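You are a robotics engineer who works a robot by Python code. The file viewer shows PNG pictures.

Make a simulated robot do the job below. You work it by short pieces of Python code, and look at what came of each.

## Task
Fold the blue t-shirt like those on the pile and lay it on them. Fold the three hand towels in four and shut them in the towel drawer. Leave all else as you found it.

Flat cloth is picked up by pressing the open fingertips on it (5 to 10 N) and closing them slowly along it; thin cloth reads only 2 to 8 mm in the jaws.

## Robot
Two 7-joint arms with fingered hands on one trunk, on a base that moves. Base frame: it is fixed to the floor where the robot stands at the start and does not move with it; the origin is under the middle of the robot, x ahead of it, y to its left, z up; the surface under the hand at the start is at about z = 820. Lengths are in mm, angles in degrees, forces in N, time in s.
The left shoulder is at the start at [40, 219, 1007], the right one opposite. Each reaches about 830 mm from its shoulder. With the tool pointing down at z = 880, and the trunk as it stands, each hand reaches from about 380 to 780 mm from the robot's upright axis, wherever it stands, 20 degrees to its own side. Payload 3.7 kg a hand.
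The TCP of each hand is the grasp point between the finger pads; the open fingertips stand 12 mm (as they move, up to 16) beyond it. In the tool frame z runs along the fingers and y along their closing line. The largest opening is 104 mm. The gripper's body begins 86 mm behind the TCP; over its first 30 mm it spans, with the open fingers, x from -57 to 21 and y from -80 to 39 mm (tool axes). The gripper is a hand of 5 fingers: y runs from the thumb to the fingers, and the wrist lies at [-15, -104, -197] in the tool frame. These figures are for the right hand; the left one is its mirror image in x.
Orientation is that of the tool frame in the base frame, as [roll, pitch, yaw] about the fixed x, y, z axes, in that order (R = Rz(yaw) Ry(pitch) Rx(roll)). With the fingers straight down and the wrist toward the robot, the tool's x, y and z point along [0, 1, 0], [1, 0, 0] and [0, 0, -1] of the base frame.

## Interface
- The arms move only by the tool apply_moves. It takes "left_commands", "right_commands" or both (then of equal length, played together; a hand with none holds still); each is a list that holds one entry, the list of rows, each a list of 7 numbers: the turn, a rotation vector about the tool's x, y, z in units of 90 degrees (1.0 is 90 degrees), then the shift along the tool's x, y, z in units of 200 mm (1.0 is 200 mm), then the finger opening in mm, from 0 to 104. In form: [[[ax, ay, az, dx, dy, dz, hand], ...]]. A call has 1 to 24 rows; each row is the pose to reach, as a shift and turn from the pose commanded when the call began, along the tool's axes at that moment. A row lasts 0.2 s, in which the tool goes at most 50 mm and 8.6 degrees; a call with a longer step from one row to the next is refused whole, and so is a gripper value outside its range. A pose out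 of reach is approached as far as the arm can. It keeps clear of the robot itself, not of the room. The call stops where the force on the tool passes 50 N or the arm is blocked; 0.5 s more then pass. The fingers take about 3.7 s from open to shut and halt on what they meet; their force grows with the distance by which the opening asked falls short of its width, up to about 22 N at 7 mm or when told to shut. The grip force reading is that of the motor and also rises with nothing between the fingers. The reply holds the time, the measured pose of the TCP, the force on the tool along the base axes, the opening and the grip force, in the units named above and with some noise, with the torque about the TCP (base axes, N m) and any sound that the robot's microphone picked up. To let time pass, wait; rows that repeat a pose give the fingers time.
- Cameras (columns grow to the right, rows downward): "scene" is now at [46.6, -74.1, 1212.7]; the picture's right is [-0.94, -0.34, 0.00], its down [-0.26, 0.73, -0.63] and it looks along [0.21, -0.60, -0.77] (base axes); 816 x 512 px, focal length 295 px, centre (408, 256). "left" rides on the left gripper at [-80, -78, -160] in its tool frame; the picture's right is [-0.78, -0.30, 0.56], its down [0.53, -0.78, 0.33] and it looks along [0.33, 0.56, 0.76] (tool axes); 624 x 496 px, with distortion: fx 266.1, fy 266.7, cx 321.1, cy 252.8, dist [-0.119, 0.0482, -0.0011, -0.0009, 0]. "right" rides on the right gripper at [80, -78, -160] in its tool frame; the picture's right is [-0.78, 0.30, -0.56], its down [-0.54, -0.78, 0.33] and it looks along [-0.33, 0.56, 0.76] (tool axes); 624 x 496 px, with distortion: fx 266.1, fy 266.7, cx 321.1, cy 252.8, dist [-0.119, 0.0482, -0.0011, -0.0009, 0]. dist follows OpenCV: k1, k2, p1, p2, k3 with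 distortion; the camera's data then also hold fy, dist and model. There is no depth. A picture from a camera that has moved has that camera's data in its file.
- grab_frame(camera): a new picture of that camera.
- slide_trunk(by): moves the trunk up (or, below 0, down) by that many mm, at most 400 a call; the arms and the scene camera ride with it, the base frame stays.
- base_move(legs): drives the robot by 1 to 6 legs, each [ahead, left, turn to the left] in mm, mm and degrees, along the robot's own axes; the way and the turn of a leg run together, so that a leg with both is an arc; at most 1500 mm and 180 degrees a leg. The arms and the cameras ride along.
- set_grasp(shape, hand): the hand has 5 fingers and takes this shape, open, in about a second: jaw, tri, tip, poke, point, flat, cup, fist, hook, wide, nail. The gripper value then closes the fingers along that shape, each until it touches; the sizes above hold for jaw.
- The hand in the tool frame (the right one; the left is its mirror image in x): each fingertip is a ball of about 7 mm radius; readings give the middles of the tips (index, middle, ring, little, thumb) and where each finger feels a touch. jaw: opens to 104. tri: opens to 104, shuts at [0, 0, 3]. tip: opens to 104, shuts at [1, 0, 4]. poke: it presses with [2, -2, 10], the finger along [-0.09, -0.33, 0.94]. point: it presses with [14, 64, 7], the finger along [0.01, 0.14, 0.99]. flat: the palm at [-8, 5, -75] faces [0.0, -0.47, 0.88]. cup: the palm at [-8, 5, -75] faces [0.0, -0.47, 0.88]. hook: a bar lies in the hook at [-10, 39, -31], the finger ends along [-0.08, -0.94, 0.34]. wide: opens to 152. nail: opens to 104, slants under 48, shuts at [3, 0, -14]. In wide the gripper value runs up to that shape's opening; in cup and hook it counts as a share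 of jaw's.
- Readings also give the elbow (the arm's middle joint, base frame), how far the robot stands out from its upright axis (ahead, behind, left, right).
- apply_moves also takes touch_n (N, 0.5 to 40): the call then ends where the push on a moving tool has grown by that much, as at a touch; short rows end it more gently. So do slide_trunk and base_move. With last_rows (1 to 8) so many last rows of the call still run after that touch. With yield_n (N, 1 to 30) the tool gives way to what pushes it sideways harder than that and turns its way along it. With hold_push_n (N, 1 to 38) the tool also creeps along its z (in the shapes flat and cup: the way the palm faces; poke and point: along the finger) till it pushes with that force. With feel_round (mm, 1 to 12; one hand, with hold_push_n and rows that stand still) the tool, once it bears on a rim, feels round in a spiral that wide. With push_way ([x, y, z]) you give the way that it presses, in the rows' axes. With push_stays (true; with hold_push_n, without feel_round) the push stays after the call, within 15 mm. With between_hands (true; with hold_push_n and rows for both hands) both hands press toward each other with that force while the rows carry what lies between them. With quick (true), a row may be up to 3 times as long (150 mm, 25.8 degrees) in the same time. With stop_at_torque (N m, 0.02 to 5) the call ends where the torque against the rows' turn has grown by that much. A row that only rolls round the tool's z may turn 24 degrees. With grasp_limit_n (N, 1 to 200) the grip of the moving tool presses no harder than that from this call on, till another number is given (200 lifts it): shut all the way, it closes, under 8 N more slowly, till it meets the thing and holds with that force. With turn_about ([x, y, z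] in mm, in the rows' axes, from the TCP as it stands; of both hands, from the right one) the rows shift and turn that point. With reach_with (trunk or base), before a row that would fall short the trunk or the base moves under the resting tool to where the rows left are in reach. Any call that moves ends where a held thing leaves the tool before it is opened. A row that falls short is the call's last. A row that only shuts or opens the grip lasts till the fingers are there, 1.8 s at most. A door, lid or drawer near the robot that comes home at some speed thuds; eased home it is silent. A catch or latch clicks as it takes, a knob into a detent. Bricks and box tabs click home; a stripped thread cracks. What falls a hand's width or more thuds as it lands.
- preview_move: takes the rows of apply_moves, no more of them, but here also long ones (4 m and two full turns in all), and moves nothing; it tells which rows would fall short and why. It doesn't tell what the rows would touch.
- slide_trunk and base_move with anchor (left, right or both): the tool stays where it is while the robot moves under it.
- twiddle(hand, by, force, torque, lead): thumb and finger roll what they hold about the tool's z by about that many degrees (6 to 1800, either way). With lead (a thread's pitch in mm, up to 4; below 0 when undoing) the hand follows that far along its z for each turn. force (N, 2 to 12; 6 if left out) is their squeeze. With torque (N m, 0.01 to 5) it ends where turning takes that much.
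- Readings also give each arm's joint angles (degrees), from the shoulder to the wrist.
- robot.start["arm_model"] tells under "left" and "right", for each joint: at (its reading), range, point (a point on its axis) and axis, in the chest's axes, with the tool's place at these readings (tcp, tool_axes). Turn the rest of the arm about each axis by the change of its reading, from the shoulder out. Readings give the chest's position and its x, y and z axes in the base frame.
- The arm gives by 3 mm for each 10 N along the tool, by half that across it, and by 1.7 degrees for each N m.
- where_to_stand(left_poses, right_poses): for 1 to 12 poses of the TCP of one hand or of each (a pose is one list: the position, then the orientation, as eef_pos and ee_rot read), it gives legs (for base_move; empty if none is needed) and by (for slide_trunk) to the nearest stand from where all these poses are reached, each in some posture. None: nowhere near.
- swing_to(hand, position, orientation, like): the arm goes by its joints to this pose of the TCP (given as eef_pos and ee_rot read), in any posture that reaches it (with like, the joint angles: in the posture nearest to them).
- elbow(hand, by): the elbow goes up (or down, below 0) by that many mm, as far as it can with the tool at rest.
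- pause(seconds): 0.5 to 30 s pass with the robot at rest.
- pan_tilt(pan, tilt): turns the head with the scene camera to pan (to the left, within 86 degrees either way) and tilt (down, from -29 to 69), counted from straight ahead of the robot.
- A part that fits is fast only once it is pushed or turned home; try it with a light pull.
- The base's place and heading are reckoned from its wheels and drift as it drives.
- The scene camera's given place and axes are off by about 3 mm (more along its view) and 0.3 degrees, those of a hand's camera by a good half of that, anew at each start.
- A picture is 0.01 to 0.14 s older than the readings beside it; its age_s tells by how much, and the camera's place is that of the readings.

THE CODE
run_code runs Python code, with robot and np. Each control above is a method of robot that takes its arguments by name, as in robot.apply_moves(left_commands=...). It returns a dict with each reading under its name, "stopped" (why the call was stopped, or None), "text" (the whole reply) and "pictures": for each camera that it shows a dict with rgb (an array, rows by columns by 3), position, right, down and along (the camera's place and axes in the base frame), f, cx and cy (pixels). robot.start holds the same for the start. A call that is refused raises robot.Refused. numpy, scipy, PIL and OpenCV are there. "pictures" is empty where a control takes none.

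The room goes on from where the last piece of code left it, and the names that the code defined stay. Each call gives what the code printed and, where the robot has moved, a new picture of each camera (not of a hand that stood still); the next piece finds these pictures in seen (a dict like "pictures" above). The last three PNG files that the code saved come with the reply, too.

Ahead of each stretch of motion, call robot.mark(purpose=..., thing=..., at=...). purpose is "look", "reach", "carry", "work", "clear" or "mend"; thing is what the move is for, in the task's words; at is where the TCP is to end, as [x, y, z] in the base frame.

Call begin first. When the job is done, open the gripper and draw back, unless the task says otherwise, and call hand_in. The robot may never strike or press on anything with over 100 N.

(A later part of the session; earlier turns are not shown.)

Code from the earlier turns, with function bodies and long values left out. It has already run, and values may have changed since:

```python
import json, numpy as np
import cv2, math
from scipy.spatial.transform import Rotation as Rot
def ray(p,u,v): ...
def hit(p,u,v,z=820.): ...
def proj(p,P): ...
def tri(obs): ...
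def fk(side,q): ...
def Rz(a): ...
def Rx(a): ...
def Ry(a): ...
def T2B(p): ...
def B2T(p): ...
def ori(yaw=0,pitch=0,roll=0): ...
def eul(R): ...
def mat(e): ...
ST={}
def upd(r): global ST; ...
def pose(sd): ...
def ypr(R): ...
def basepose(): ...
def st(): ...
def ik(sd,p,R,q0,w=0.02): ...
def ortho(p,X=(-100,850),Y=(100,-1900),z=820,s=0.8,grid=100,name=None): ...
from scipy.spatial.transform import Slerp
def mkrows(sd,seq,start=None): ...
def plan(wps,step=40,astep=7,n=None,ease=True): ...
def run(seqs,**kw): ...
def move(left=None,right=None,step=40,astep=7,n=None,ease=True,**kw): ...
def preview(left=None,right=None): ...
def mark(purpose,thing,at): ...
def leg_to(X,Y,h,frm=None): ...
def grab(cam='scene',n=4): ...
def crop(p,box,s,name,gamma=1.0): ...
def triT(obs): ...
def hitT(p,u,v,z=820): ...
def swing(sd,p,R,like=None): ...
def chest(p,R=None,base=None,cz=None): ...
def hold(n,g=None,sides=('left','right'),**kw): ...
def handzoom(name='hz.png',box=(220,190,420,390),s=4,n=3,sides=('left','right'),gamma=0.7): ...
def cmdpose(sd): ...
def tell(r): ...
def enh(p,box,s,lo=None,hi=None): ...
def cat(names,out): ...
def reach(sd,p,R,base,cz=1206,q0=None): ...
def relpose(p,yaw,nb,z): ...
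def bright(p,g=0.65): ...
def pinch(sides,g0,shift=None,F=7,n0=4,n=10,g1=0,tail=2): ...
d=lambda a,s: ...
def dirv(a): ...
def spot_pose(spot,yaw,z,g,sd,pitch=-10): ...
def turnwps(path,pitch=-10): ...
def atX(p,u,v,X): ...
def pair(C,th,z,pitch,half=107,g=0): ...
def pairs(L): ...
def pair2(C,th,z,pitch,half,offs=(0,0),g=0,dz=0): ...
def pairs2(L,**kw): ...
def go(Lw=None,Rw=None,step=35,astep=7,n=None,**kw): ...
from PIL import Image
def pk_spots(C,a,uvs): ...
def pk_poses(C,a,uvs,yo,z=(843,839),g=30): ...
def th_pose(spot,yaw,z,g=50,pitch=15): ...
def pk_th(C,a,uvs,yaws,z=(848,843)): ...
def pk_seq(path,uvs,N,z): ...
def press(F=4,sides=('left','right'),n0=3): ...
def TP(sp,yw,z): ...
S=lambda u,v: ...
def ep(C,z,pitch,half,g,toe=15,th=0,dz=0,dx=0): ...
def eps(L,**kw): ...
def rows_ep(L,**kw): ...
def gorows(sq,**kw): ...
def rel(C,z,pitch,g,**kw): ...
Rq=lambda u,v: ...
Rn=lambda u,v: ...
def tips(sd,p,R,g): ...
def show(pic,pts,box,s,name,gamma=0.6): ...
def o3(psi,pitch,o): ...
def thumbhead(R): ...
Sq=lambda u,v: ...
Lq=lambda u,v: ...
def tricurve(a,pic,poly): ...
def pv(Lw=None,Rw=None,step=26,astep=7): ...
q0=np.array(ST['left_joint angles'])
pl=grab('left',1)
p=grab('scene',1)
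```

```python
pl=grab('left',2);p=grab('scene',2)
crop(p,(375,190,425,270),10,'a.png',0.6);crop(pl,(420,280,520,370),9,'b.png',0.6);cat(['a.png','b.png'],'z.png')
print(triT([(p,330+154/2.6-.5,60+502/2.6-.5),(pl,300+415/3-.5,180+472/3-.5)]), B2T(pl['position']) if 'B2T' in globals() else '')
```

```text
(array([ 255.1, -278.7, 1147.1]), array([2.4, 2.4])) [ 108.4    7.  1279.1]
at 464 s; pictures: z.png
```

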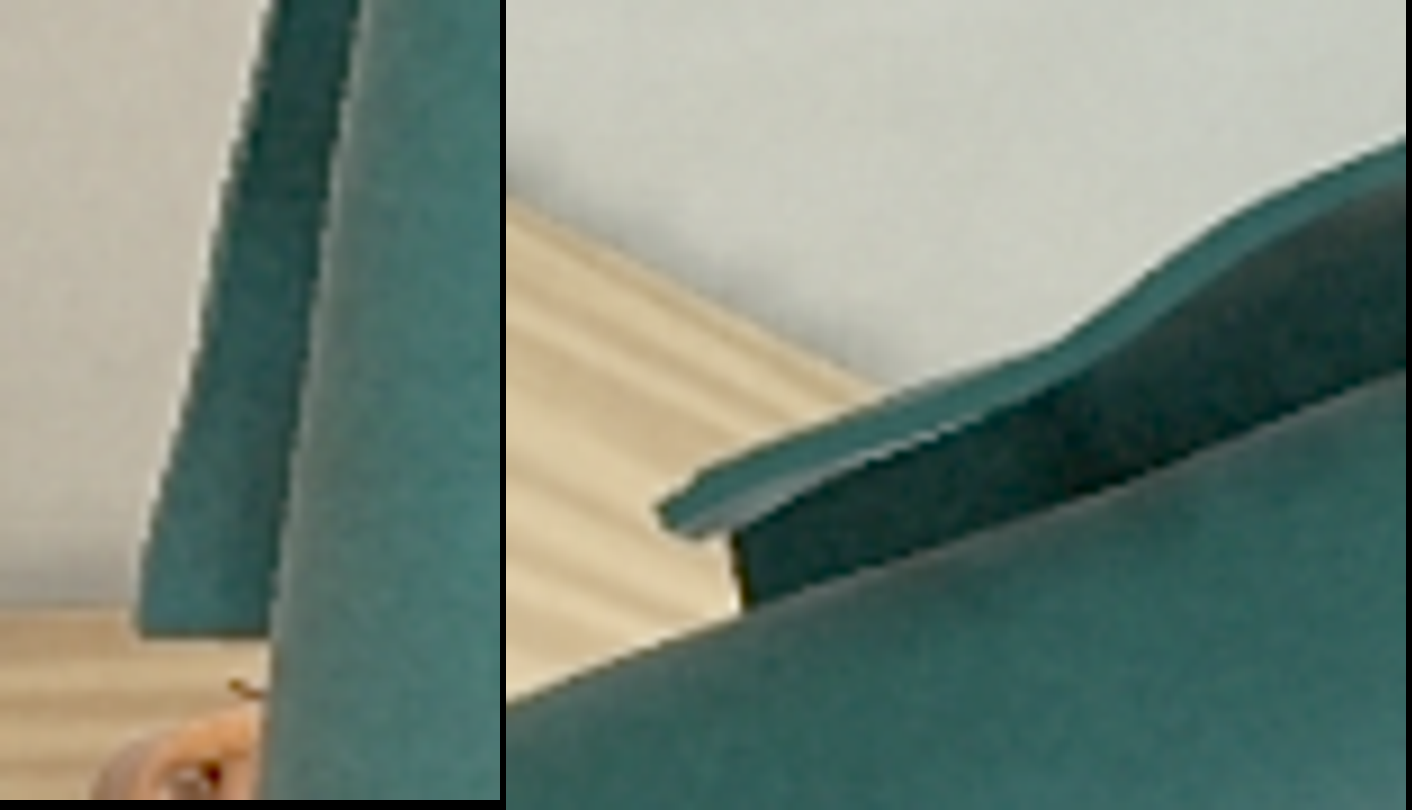

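```python
RG=o3(-70,78,90)
mark('reach','teal hand towel',(271,-314,1163))
pv([((260,-255,1172),RG,40),((284,-308,1163),RG,40),((271,-314,1163),RG,0),((240,-180,1250),o3(-40,55,45),0),((220,-165,1330),ep((0,0),0,45,0,0)[0][1],0)],None)
r=go([((258,-250,1172),RG,40)],None,step=28)
if r:
    st(); pl=grab('left',2);p=grab('scene',2)
    T=tips('left',(284,-308,1163),RG,40)
    show(pl,T,(270,210,470,410),4.5,'a.png'); crop(p,(330,200,430,300),9,'b.png',0.65);cat(['a.png','b.png'],'z.png')
```

```text
21 every row is in reach
t 465.9 stop None base [-283.9 -280.5   -0.8] chest z 1205.5
  left [ 258.  -249.9 1171.5] [ 19.9   0.2 -77.8] F [-0.1  0.6 -0.6] w 40.3 gf 0.1 jaw q [55, 41, -48, 121, 27, -49, 124] elb [ -32.8  134.6 1074. ]
  right [ 235.2 -346.7 1411.9] [110.    4.3 -64.8] F [ 0.4 -0.1 -1.1] w 0.0 gf 22.2 jaw q [104, 35, -49, 88, 102, -65, -69] elb [   4.5 -672.8 1280.9]
at 466 s; pictures: scene, left, z.png
```

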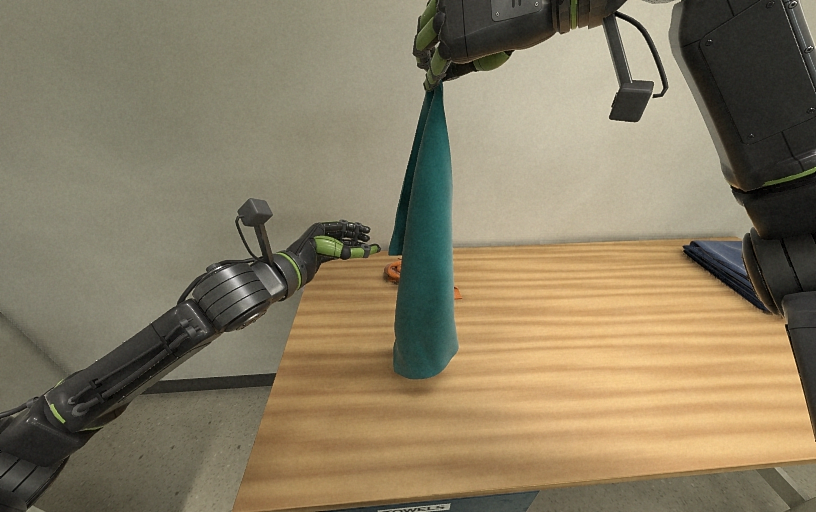

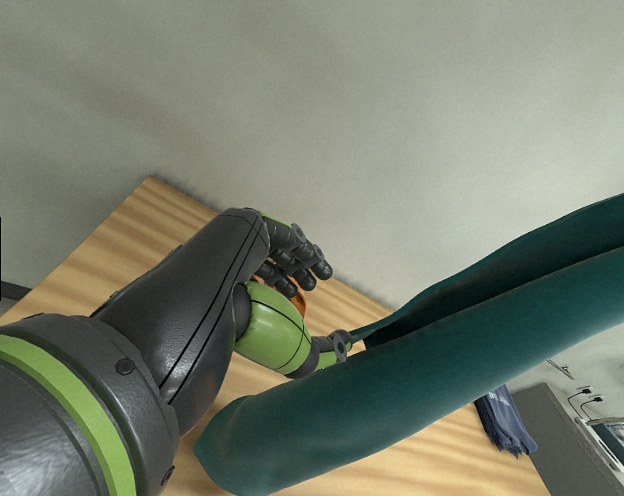

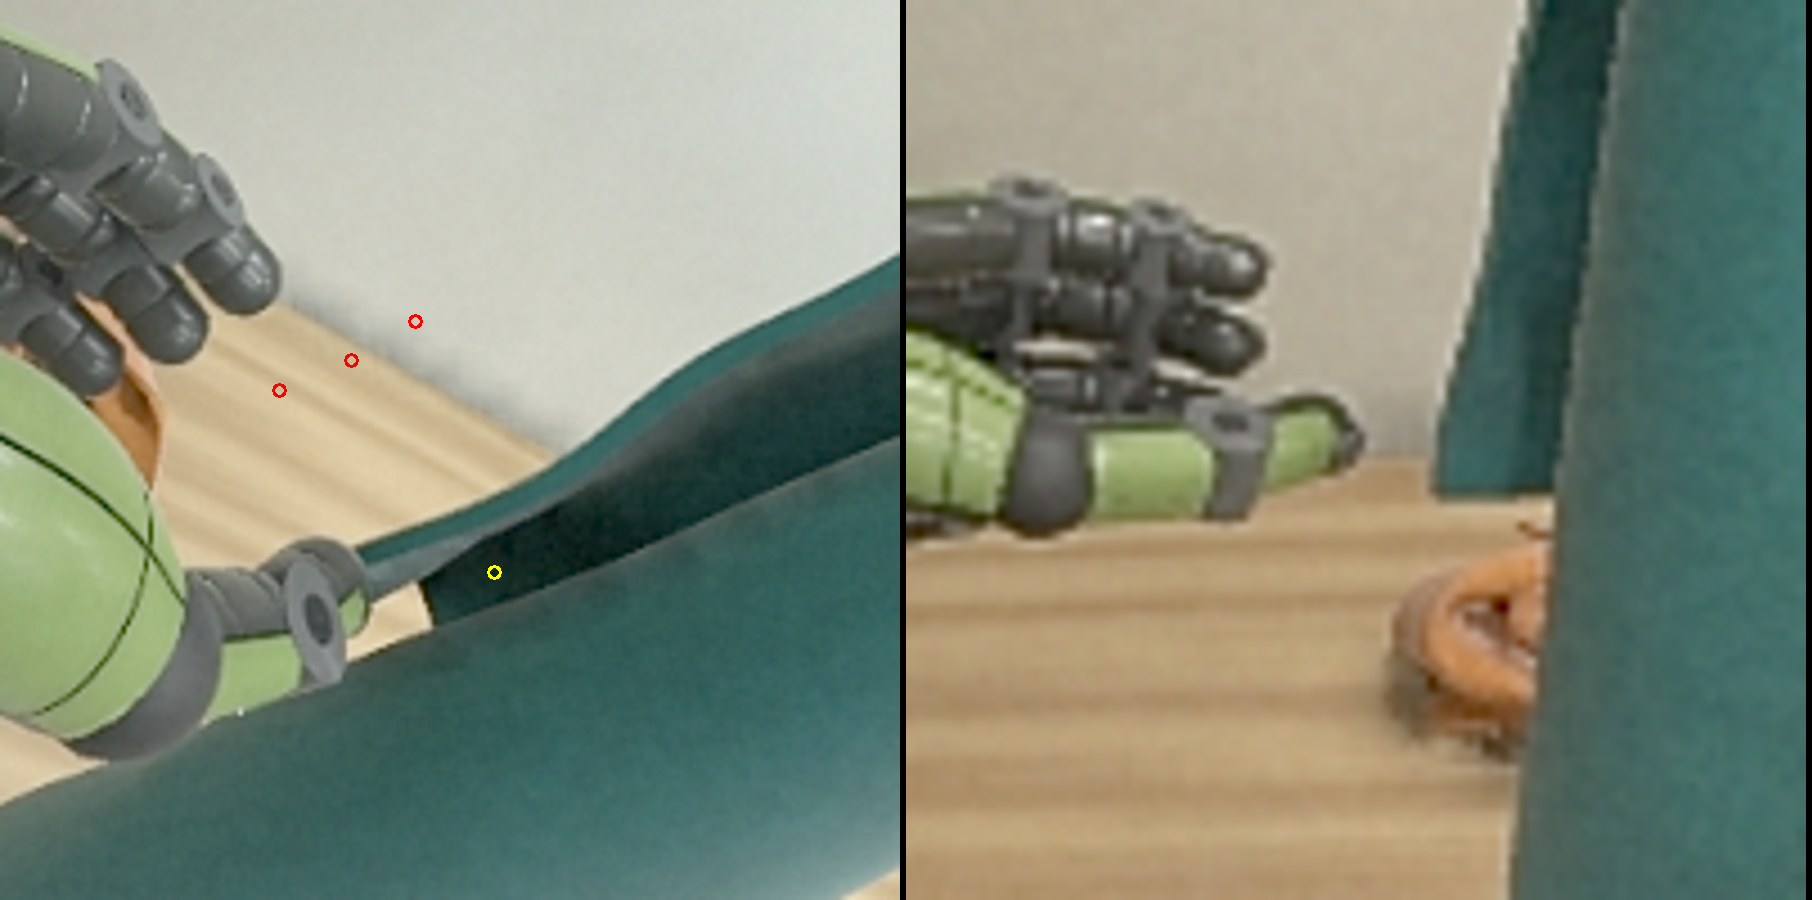

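```python
r=go([((281,-303,1165),RG,40)],None,step=14)
r=go([((270,-308,1165),RG,0)],None,n=7); r=hold(1,g={'left':[0]},sides=('left',)); st()
pl=grab('left',2);p=grab('scene',2)
crop(pl,(240,210,440,410),4.5,'a.png',0.6); crop(p,(340,190,440,290),9,'b.png',0.65);cat(['a.png','b.png'],'z.png')
```

```text
t 470.3 stop None base [-283.9 -280.5   -0.8] chest z 1206.5
  left [ 269.8 -307.7 1165. ] [ 20.3  -0.1 -78.3] F [-0.2  0.4 -0.5] w 0.0 gf 21.7 jaw q [56, 30, -51, 116, 19, -53, 126] elb [  -3.3   80.  1057.9]
  right [ 235.2 -346.9 1411.8] [110.    4.3 -64.8] F [ 0.4 -0.  -1.4] w 0.0 gf 21.8 jaw q [103, 35, -49, 88, 102, -65, -69] elb [   4.5 -672.7 1281.9]
at 471 s; pictures: scene, left, z.png
```

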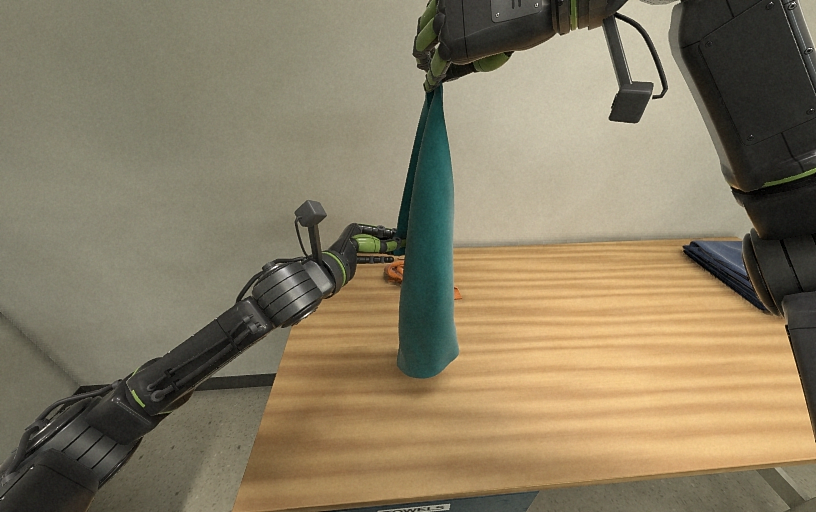

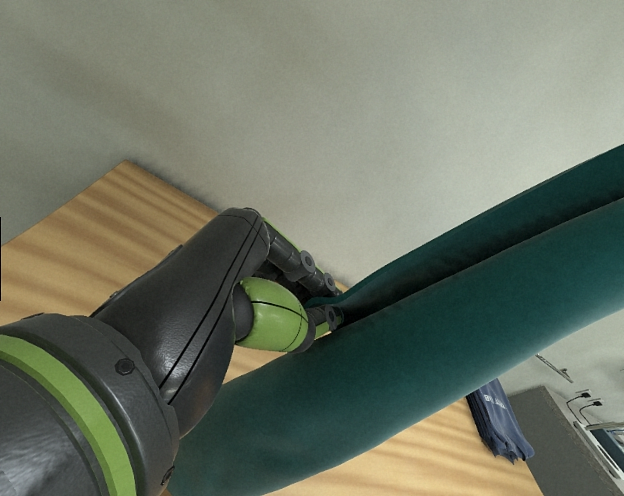

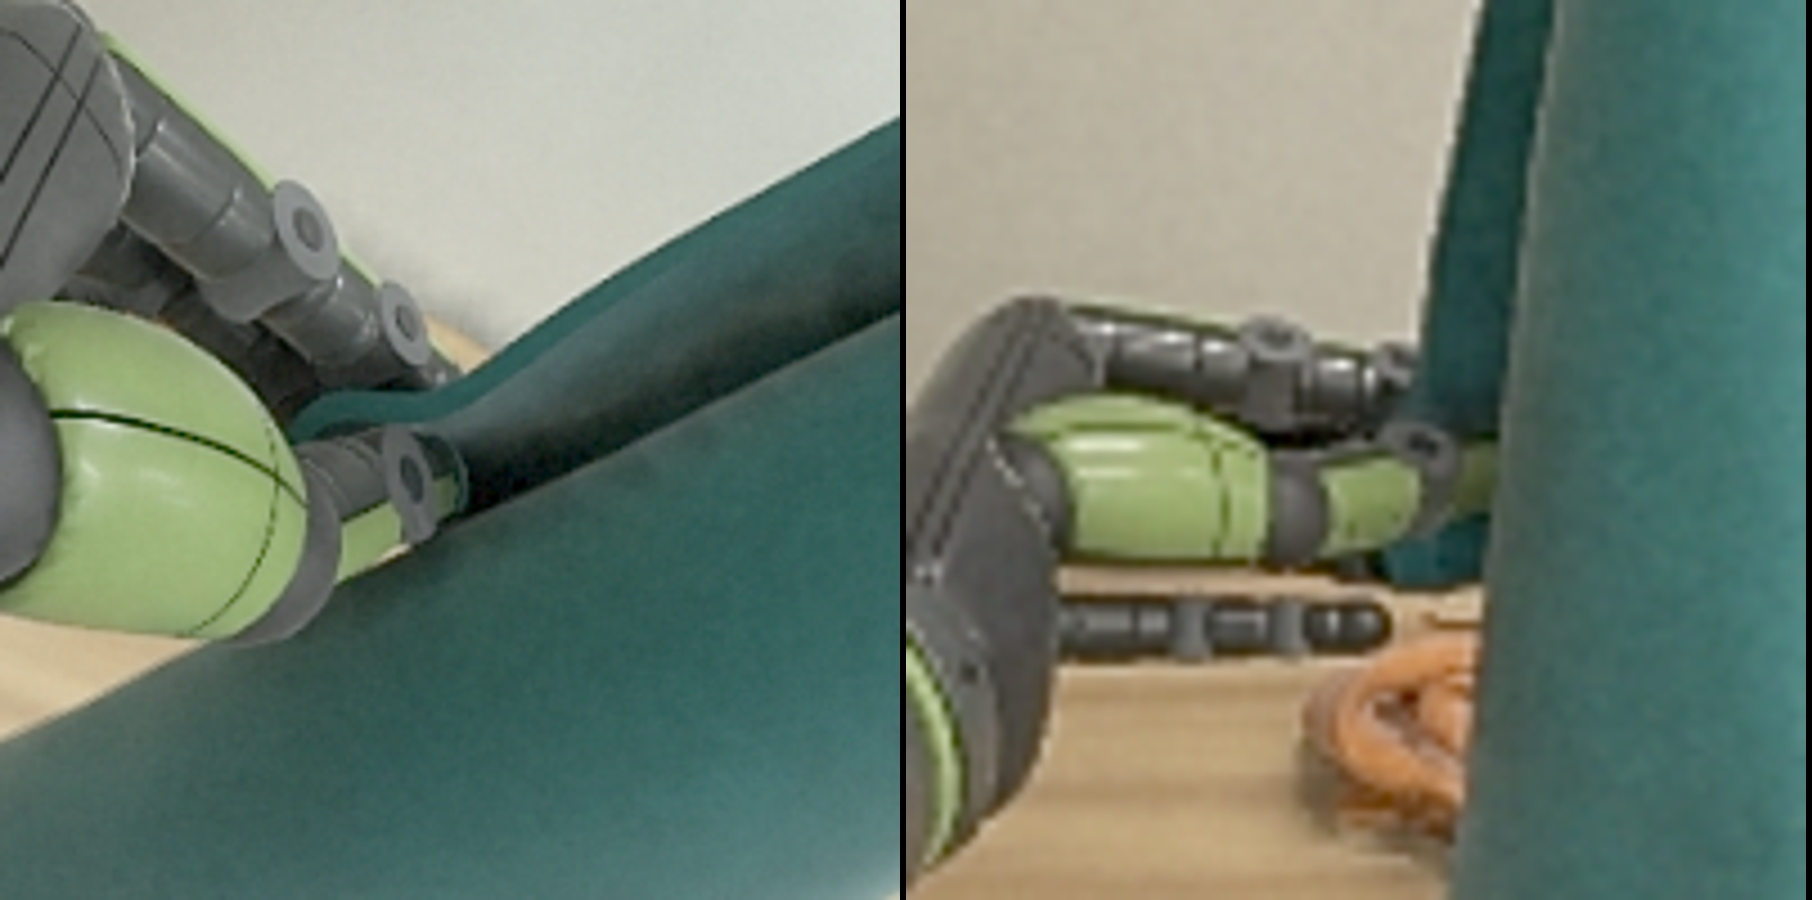

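```python
mark('carry','teal hand towel',(240,-203,1345))
RLf=ep((0,0),0,40,0,0,toe=8)[0][1]; sl=Slerp([0,1],Rot.from_matrix([RG,RLf]))
Rr0=cmdpose('right')[1]; Rr1=o3(30,62,75); sr=Slerp([0,1],Rot.from_matrix([Rr0,Rr1]))
Lw=[];Rw=[]
for f in (0.25,0.5,0.75,1.0):
    a=np.radians(9+81*f); pr_=np.array([235+5*f,-347-103*f,1412-67*f**1.6]); rel_=np.array([35*(1-f),247*np.sin(a),-247*np.cos(a)])
    Rw.append((pr_,sr(f).as_matrix(),0)); Lw.append((pr_+rel_,sl(f).as_matrix(),0))
r=go(Lw,Rw,step=22,astep=6)
if r:
    st(); p=grab('scene',1); pr=grab('right',1); pl=grab('left',1)
    crop(p,(300,50,560,420),2.6,'a.png',0.6); crop(pr,(170,200,400,420),4,'b.png',0.6);cat(['a.png','b.png'],'z.png')
```

```text
t 475.6 stop None base [-283.9 -280.5   -0.8] chest z 1206.2
  left [ 240.8 -202.9 1345.2] [-0.2 39.6 -7.4] F [ 0.2  0.3 -0.9] w 0.0 gf 22.1 jaw q [106, 34, -63, 113, 43, -90, 69] elb [  15.9   97.5 1291. ]
  right [ 238.8 -448.6 1344.6] [112.5  13.4 -61.1] F [ 0.2  0.5 -0.7] w 0.0 gf 22.0 jaw q [87, 49, -40, 90, 118, -67, -82] elb [ -36.5 -732.9 1211. ]
at 476 s; pictures: scene, right, left, z.png
```

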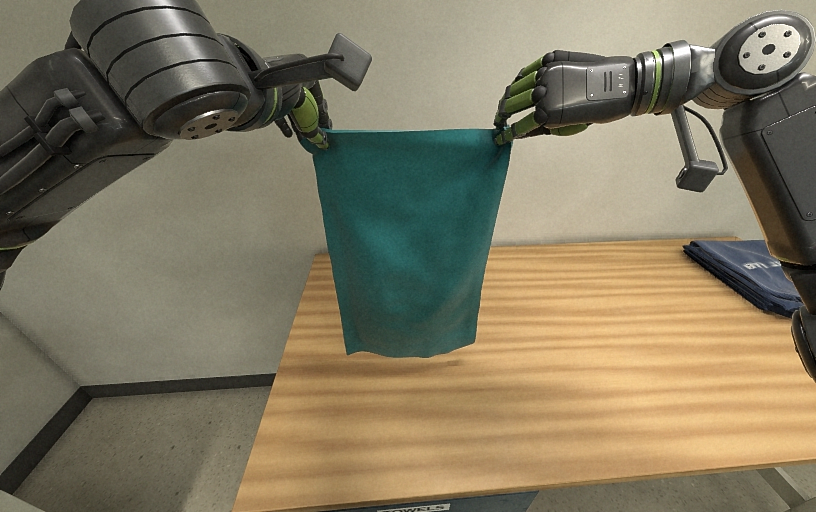

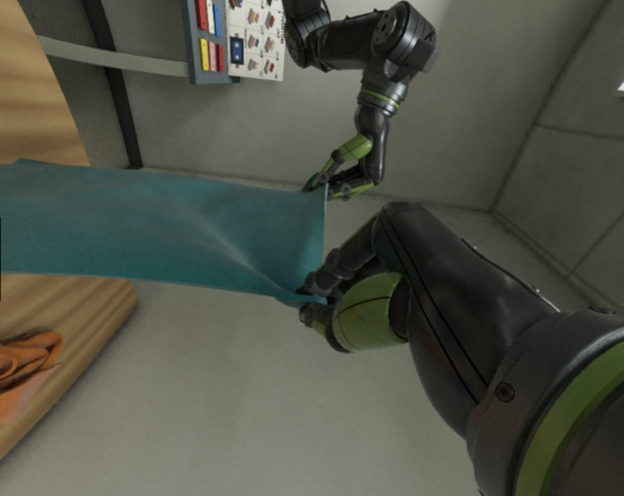

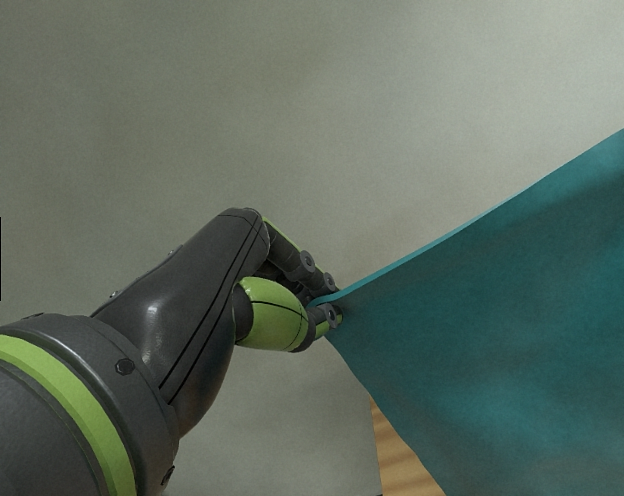

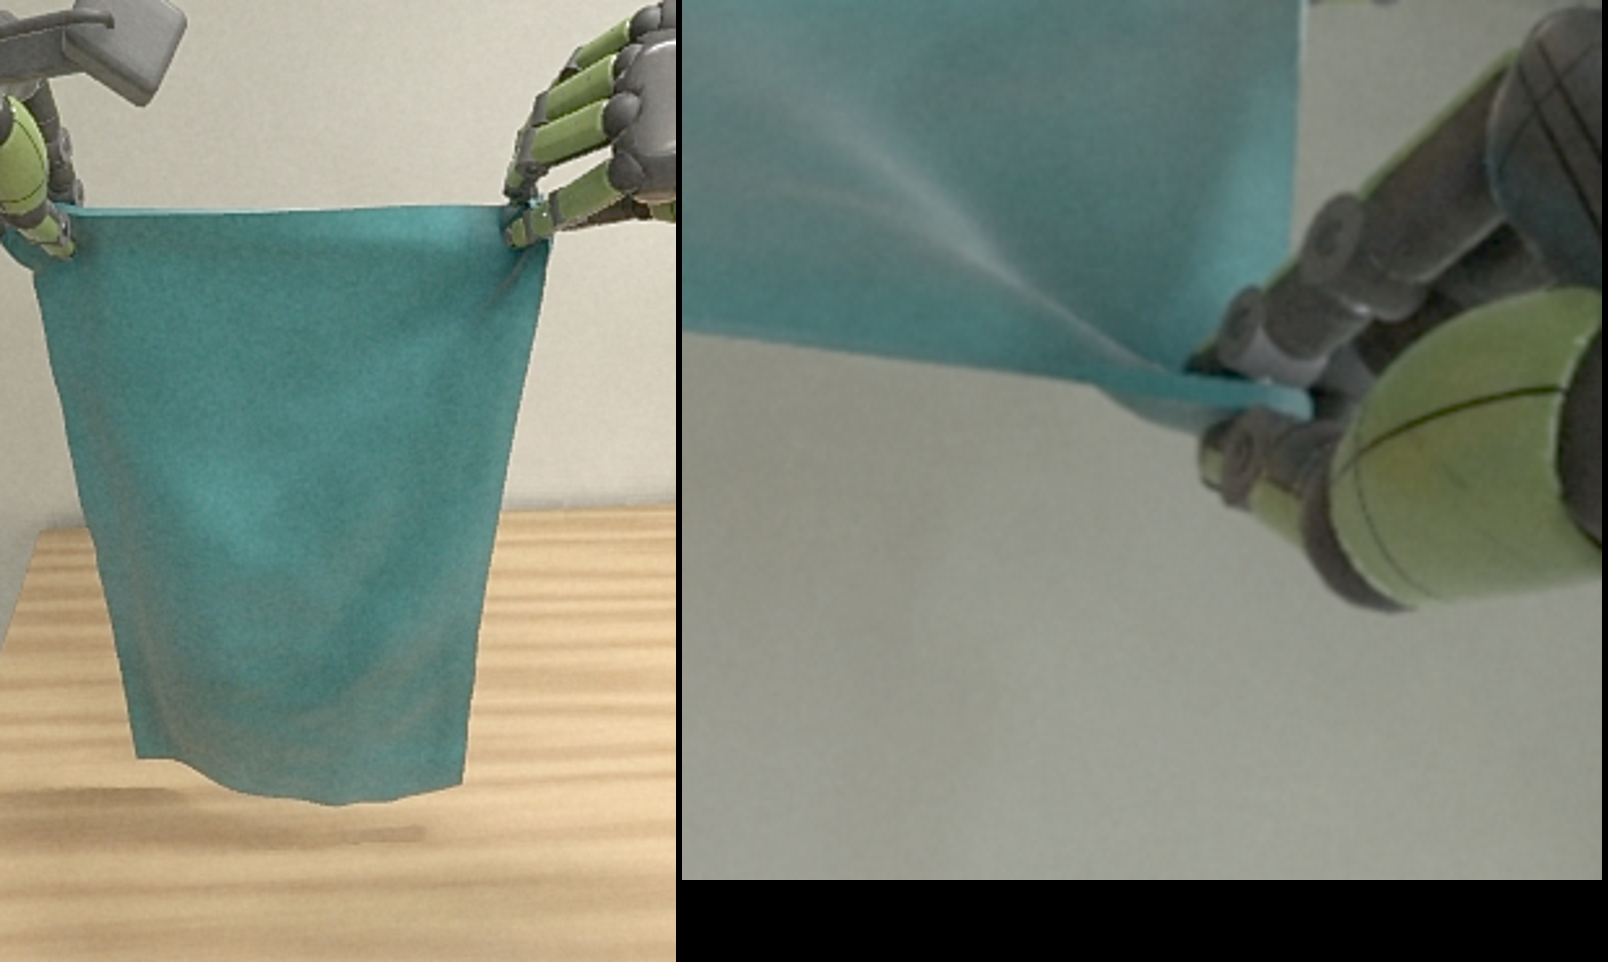

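```python
def zp(C,th,z,pL,half,ra,dz=0,dx=0,toe=8,g=0):
    L,R=ep(C,z,pL,half,g,toe=toe,th=th,dz=dz,dx=dx)
    return L,(R[0],o3(th+ra[0],ra[1],ra[2]),g)
th=-55;u=dirv(th)[:2];E=np.array([150,-940.]);B=np.array([-250,-660,-40.])
ZW=[(-10,1305,42,(35,60,75)),(60,1238,38,(32,58,78)),(160,1138,32,(28,56,84)),(255,1040,26,(22,56,90)),(200,990,24,(20,54,98)),(110,915,26,(18,52,106)),(35,848,28,(16,50,112))]
qr=ST['right_joint angles'];ql=ST['left_joint angles']
for s,z,pL,ra in ZW:
    L,R=zp(E+s*u,th,z,pL,123,ra)
    a=reach('left',np.array(L[0]),L[1],B);b=reach('right',np.array(R[0]),R[1],B,q0=[60,45,-40,90,110,-65,-80])
    print(s,z,a[:2],b[:2],b[3],(np.array(R[0])+R[1]@np.array([80,-78,-160.])).round())
p=grab('scene',2);pl=grab('left',1);pr=grab('right',1); Image.fromarray(p['rgb']).resize((1632,1024),Image.BICUBIC).save('s.png')
```

```text
-10 1305 ([69, 38, -20, 122, 49, -84, 36], np.float64(0.0)) ([80, 45, -34, 122, 85, -65, -40], np.float64(0.0)) [ 272. -432.  -25.] [-151. -990. 1301.]
60 1238 ([62, 34, -25, 112, 42, -75, 30], np.float64(0.0)) ([71, 45, -37, 114, 83, -60, -53], np.float64(0.0)) [ 265. -433.  -61.] [ -111. -1042.  1243.]
160 1138 ([60, 25, -32, 89, 37, -61, 22], np.float64(0.0)) ([65, 41, -44, 95, 85, -53, -77], np.float64(0.0)) [ 270. -416.  -91.] [  -52. -1121.  1155.]
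255 1040 ([66, 11, -36, 52, 41, -44, 6], np.float64(0.1)) ([64, 32, -49, 69, 89, -47, -100], np.float64(0.0)) [ 294. -372. -109.] [    4. -1188.  1063.]
200 990 ([55, 19, -37, 70, 37, -48, 14], np.float64(0.0)) ([58, 36, -52, 83, 79, -47, -92], np.float64(0.0)) [ 269. -393. -130.] [  -26. -1149.  1029.]
110 915 ([35, 29, -37, 92, 28, -42, 24], np.float64(0.0)) ([45, 40, -53, 101, 62, -48, -80], np.float64(0.0)) [ 226. -408. -171.] [  -74. -1082.   970.]
35 848 ([17, 34, -33, 101, 19, -32, 29], np.float64(0.0)) ([32, 39, -53, 109, 46, -50, -75], np.float64(0.0)) [ 186. -404. -210.] [ -113. -1023.   916.]
at 479 s; pictures: s.png
```

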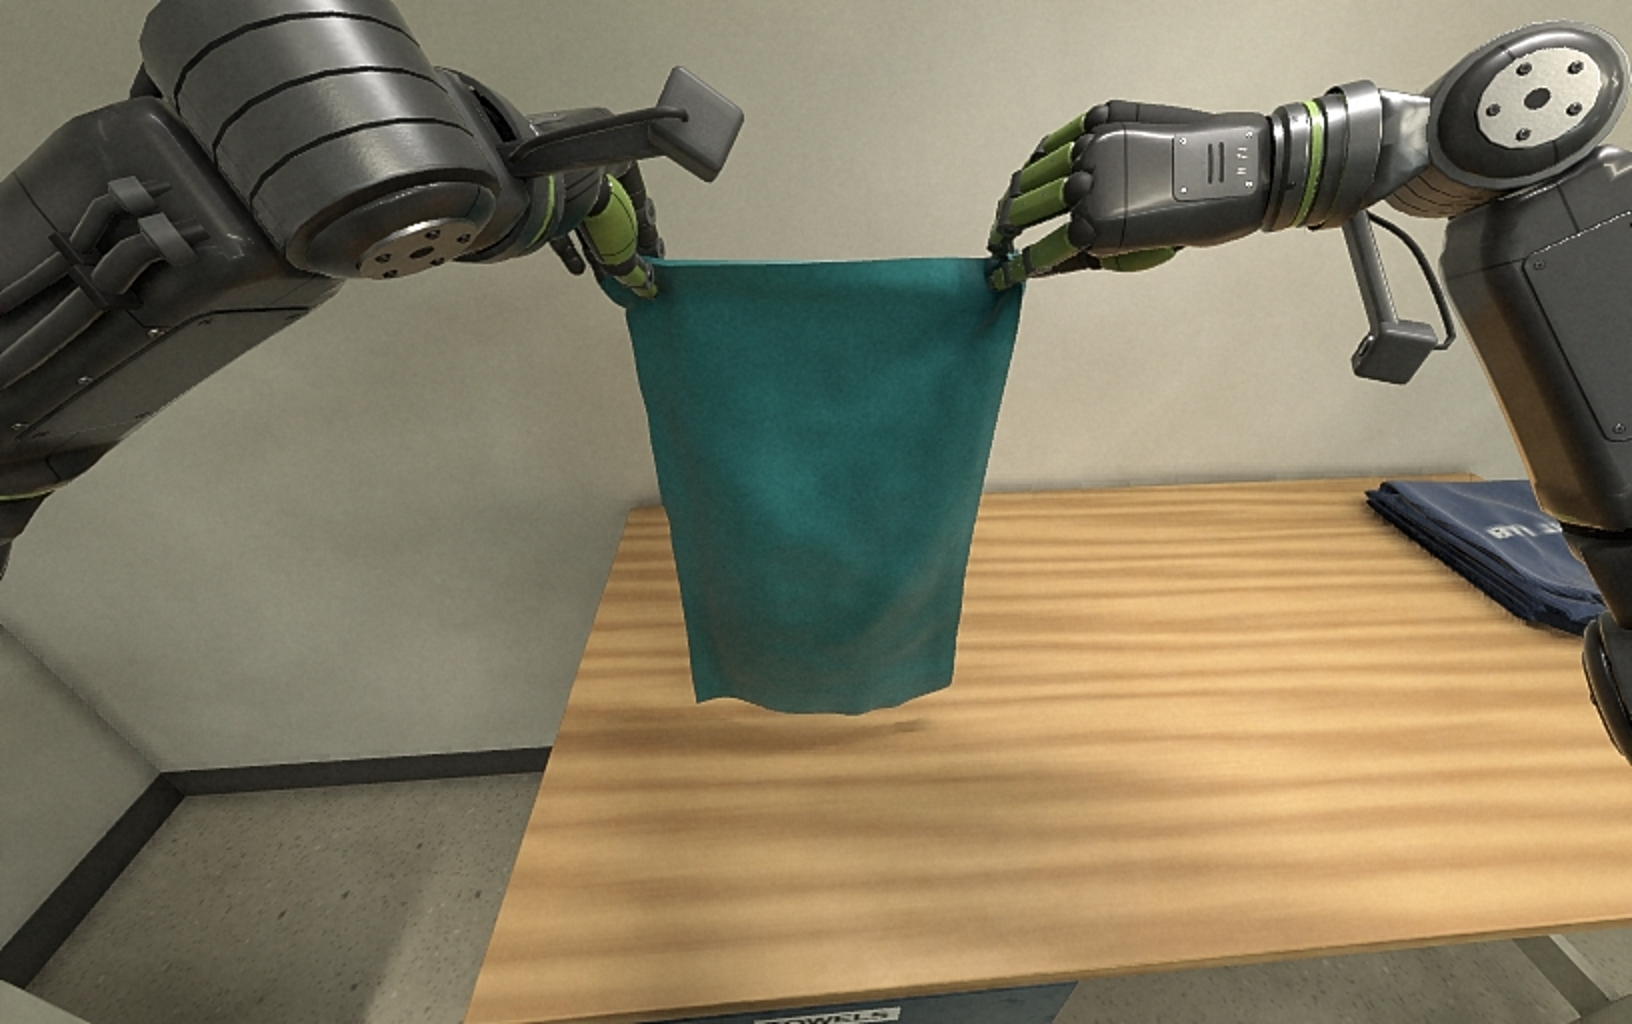

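```python
for X in (245,260): print(X,[atX(p,u_,v_,X) for u_,v_ in [(348.5,351),(415,357),(475.5,342.5),(325,130),(511,129),(313.5,155),(510.5,145)]])
mark('carry','teal hand towel',(250,-870,1345))
r=upd(robot.base_move(legs=[leg_to(-250,-660,-40)])); tell(r)
r=upd(robot.pan_tilt(pan=0,tilt=46)); st()
p=grab('scene',1); ortho(p,X=(-100,700),Y=(-500,-1500),s=1.0,grid=100,name='o.png')
```

```text
245 [array([ 245. , -184.2,  904.8]), array([ 245. , -329.4,  871.8]), array([ 245. , -463.1,  910.8]), array([ 245. , -204.2, 1354.3]), array([ 245. , -454.9, 1352.3]), array([ 245. , -183.6, 1322.4]), array([ 245. , -458.4, 1331.2])]
260 [array([ 260. , -180.5,  885.9]), array([ 260. , -331. ,  851.7]), array([ 260. , -469.3,  892.1]), array([ 260. , -201.3, 1351.4]), array([ 260. , -460.9, 1349.3]), array([ 260. , -179.9, 1318.3]), array([ 260. , -464.5, 1327.5])]
t 482.9 stop None base [-256.8 -667.1  -40.1] chest z 1205.8
  left [ 205.8 -939.4 1344.8] [-39.6  39.9  -7.4] F [ 0.1  0.4 -0.9] w 0.0 gf 22.2 jaw q [106, 34, -63, 113, 43, -90, 69] elb [ 223.6 -565.4 1289.9]
  right [   48.7 -1128.2  1344.6] [ 73.1  13.4 -61.1] F [ 0.3 -0.2 -0.7] w 0.0 gf 22.6 jaw q [87, 49, -40, 90, 118, -67, -82] elb [ -344.5 -1173.6  1211. ]
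at 483 s; pictures: scene, right, left, o.png
```

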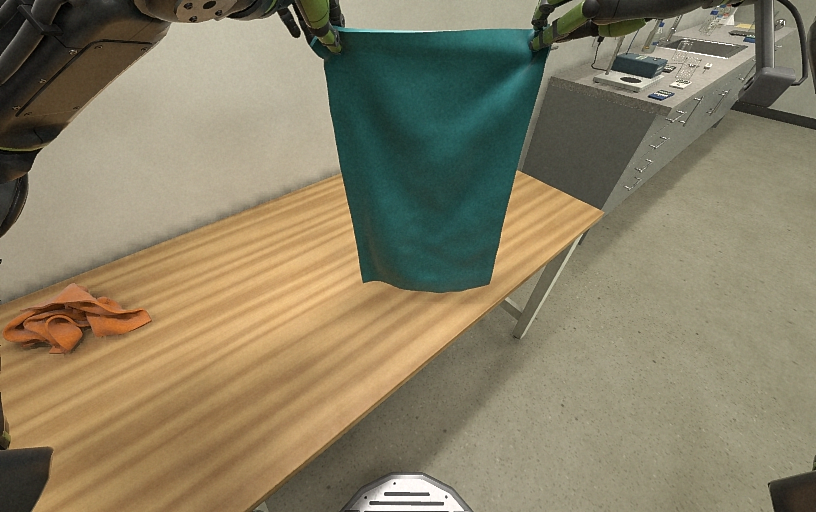

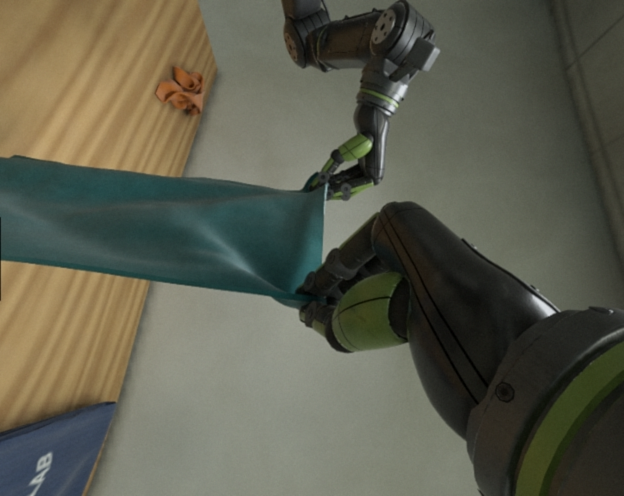

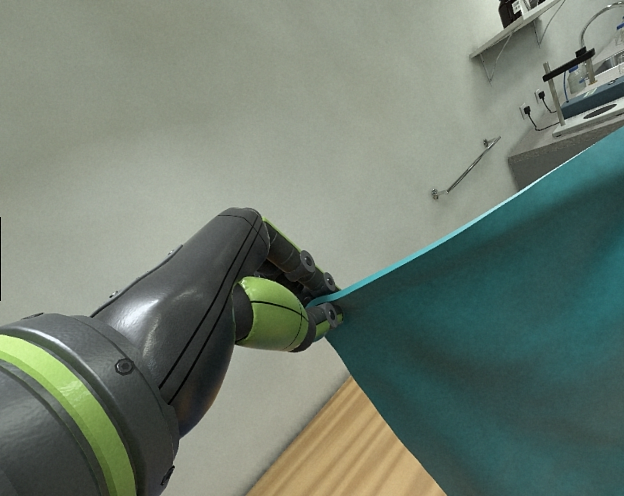

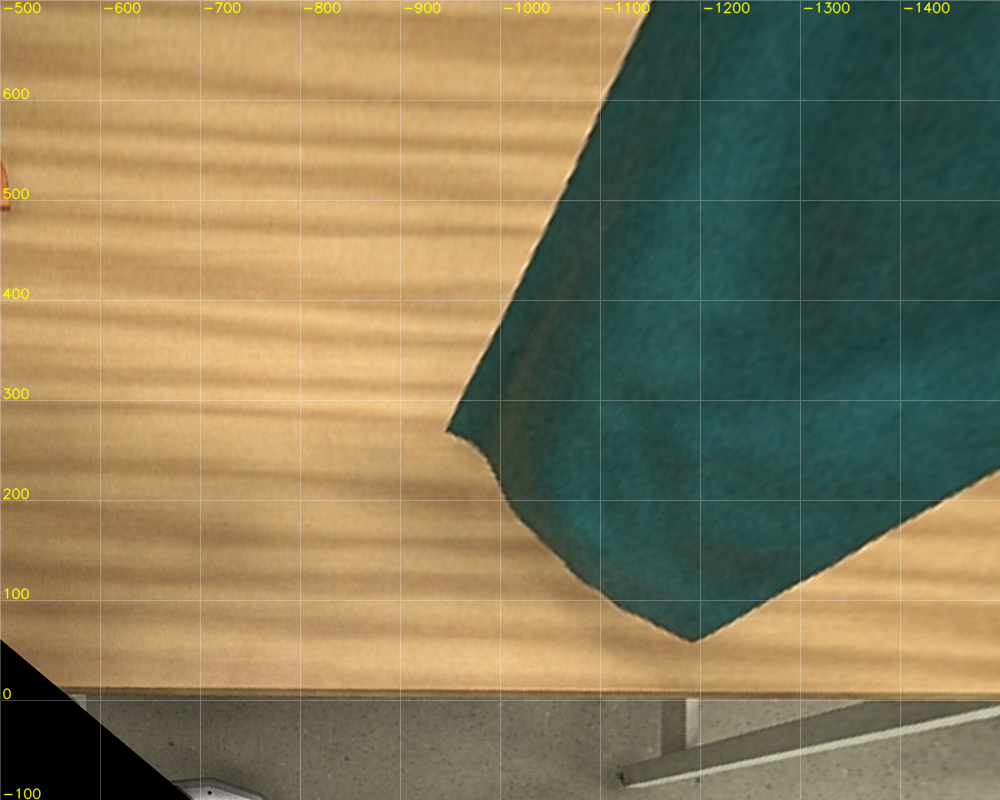

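```python
E=np.array([178,-935.])
def zw(L,**kw):
    P=[zp(E+s*u,th,z,pL,122.5,ra,**kw) for s,z,pL,ra in L]; return [p[0] for p in P],[p[1] for p in P]
mark('carry','teal hand towel',zw([(-55,1325,42,(36,60,74))])[0][0][0])
Lw,Rw=zw([(-55,1328,42,(36,60,74))])
r=go(Lw,Rw,step=16,astep=3)
if r:
    r=upd(robot.pause(seconds=0.8))
    mark('work','teal hand towel',zw([(255,1040,30,(22,56,90))])[0][0][0])
    Lw,Rw=zw([(-20,1305,42,(35,60,75)),(20,1283,41,(34,59,76)),(70,1240,38,(32,58,78)),(165,1142,34,(28,56,84)),(255,1042,30,(22,56,90))])
    r=go(Lw,Rw,step=30); st()
    p=grab('scene',2); ortho(p,X=(-30,560),Y=(-750,-1400),s=1.6,grid=50,name='o.png')
```

```text
t 492.3 stop None base [-256.8 -667.1  -40.1] chest z 1205.9
  left [  425.4 -1075.5  1041.6] [-55.2  30.   -7.7] F [-0.4 -0.3 -0.7] w 0.0 gf 21.4 jaw q [77, 21, -69, 50, 63, -27, 15] elb [ 209.8 -636.3 1145.9]
  right [  223.  -1216.   1042.2] [ 57.   -0.2 -56. ] F [ 1.1  0.3 -0.3] w 0.0 gf 21.7 jaw q [71, 30, -60, 65, 95, -42, -99] elb [ -247.4 -1140.1  1124. ]
at 493 s; pictures: scene, right, left, o.png
```

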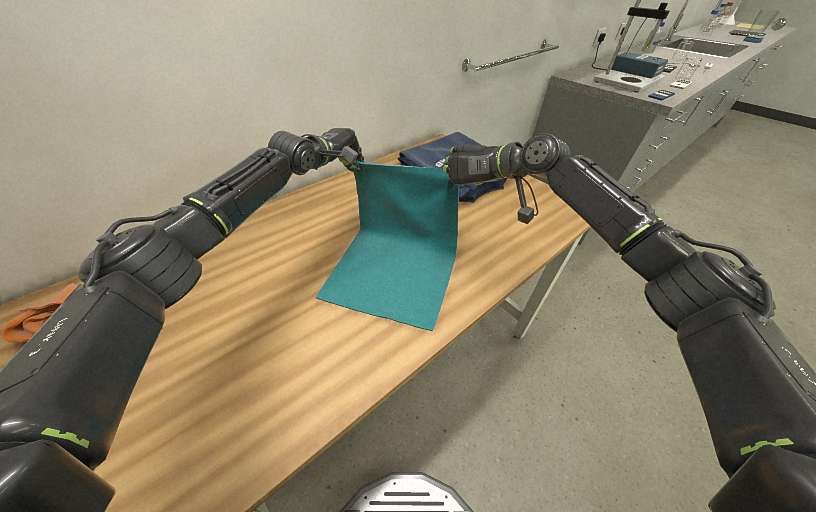

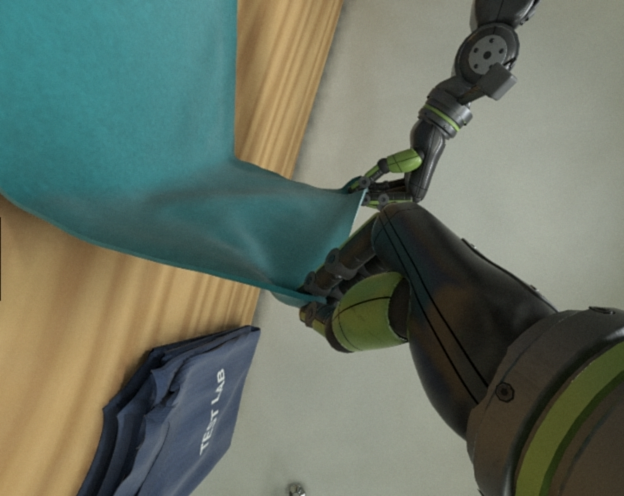

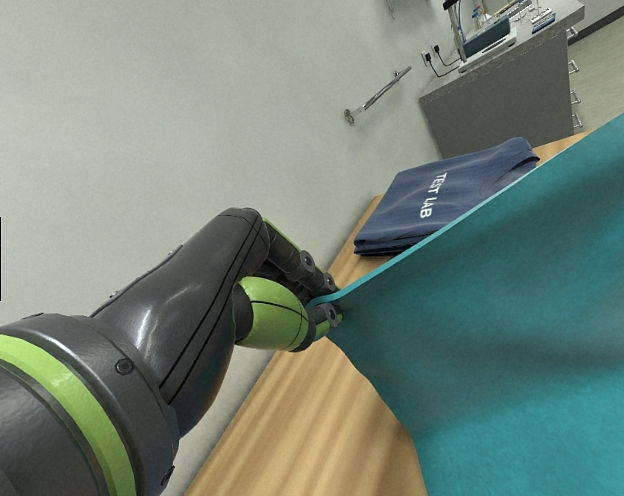

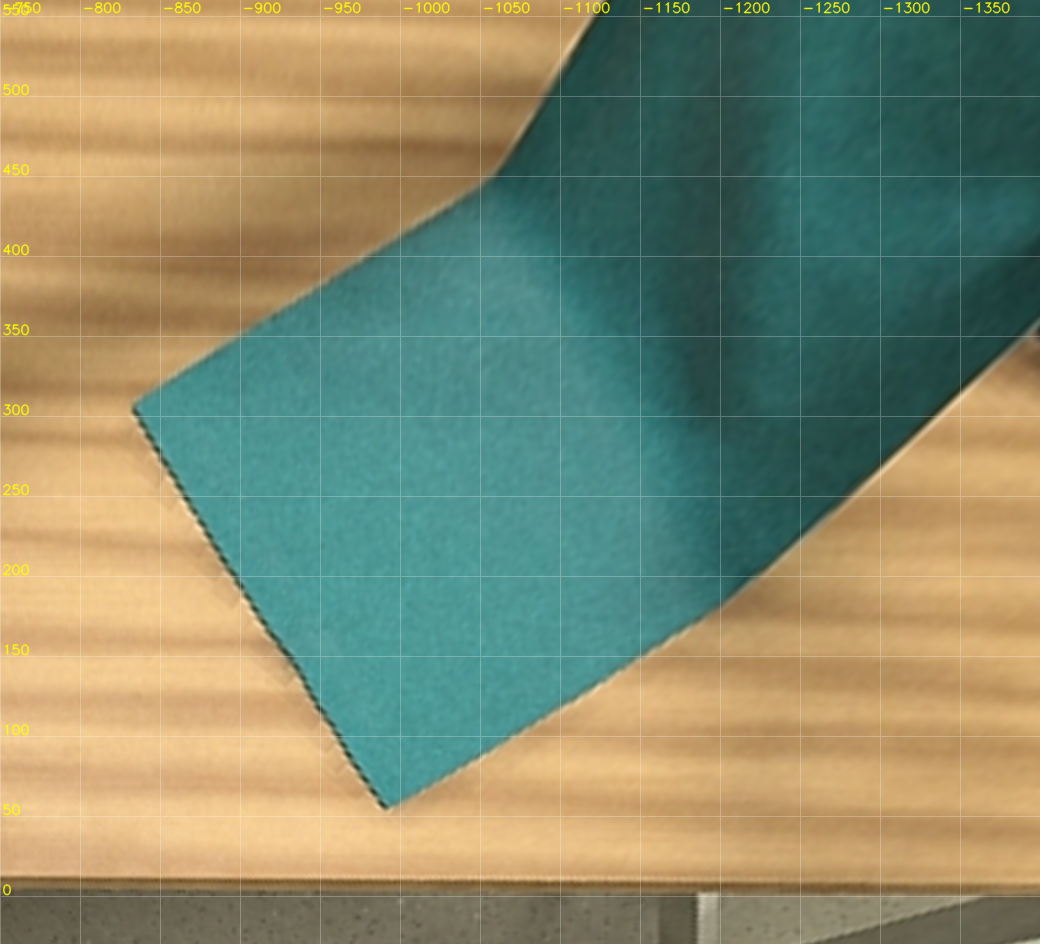

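```python
th=-57.8;u=dirv(th)[:2];nn=dirv(th+90)[:2];E=np.array([170,-912.])+5*nn
mark('work','teal hand towel',zw([(40,880,28,(16,50,110))])[0][0][0])
Lw,Rw=zw([(215,995,28,(21,54,96)),(125,935,28,(19,52,104)),(45,880,28,(17,50,110))],dz=2)
r=go(Lw,Rw,step=28); st()
def ortho_r(p,C,th,w=420,h=400,z=825,s=2.2,name=None):
    """view squared to the towel: up = along th, origin C"""
    uu=dirv(th)[:2];nv=dirv(th+90)[:2]
    a=np.arange(h-70,-70,-1/s);b=np.arange(w/2,-w/2,-1/s);A,Bm=np.meshgrid(a,b,indexing='ij')
    G=np.stack([C[0]+A*uu[0]+Bm*nv[0],C[1]+A*uu[1]+Bm*nv[1],np.full(A.shape,z)],-1)
    uv=proj(p,T2B(G)).astype(np.float32); im=cv2.remap(p['rgb'],uv[...,0],uv[...,1],cv2.INTER_CUBIC)
    im=(255*(im/255.)**0.7).astype(np.uint8); ov=im.copy()
    for x in range(-50,h-70,50): v=int((h-70-x)*s);cv2.line(ov,(0,v),(im.shape[1],v),(255,255,255),1)
    for y in range(-200,201,50): c=int((w/2-y)*s);cv2.line(ov,(c,0),(c,im.shape[0]),(255,255,255),1)
    im=cv2.addWeighted(ov,0.3,im,0.7,0)
    for x in range(-50,h-70,50): cv2.putText(im,str(x),(2,int((h-70-x)*s)-2),0,0.45,(255,255,0),1,cv2.LINE_AA)
    for y in range(-200,201,50): cv2.putText(im,str(y),(int((w/2-y)*s)+2,12),0,0.45,(255,255,0),1,cv2.LINE_AA)
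    Image.fromarray(im).save(name)
E0=np.array([170,-912.])
p=grab('scene',2);pl=grab('left',2);pr=grab('right',2)
ortho_r(p,E0,th,name='a.png');ortho_r(pl,E0,th,name='b.png');cat(['a.png','b.png'],'o.png')
```

```text
t 496.2 stop None base [-256.8 -667.1  -40.1] chest z 1205.3
  left [ 299.7 -882.4  882.2] [-57.6  28.3  -8.5] F [-0.2 -0.1 -0.8] w 0.0 gf 22.1 jaw q [34, 52, -54, 102, 21, -24, 48] elb [ 171.4 -419.8 1040. ]
  right [   95.9 -1011.5   878.6] [ 62.3 -15.  -48.5] F [ 1.2  0.  -0.3] w 0.0 gf 22.0 jaw q [52, 39, -76, 112, 38, -46, -48] elb [ -322.7 -1129.5  1049.7]
at 496 s; pictures: scene, right, left, o.png
```

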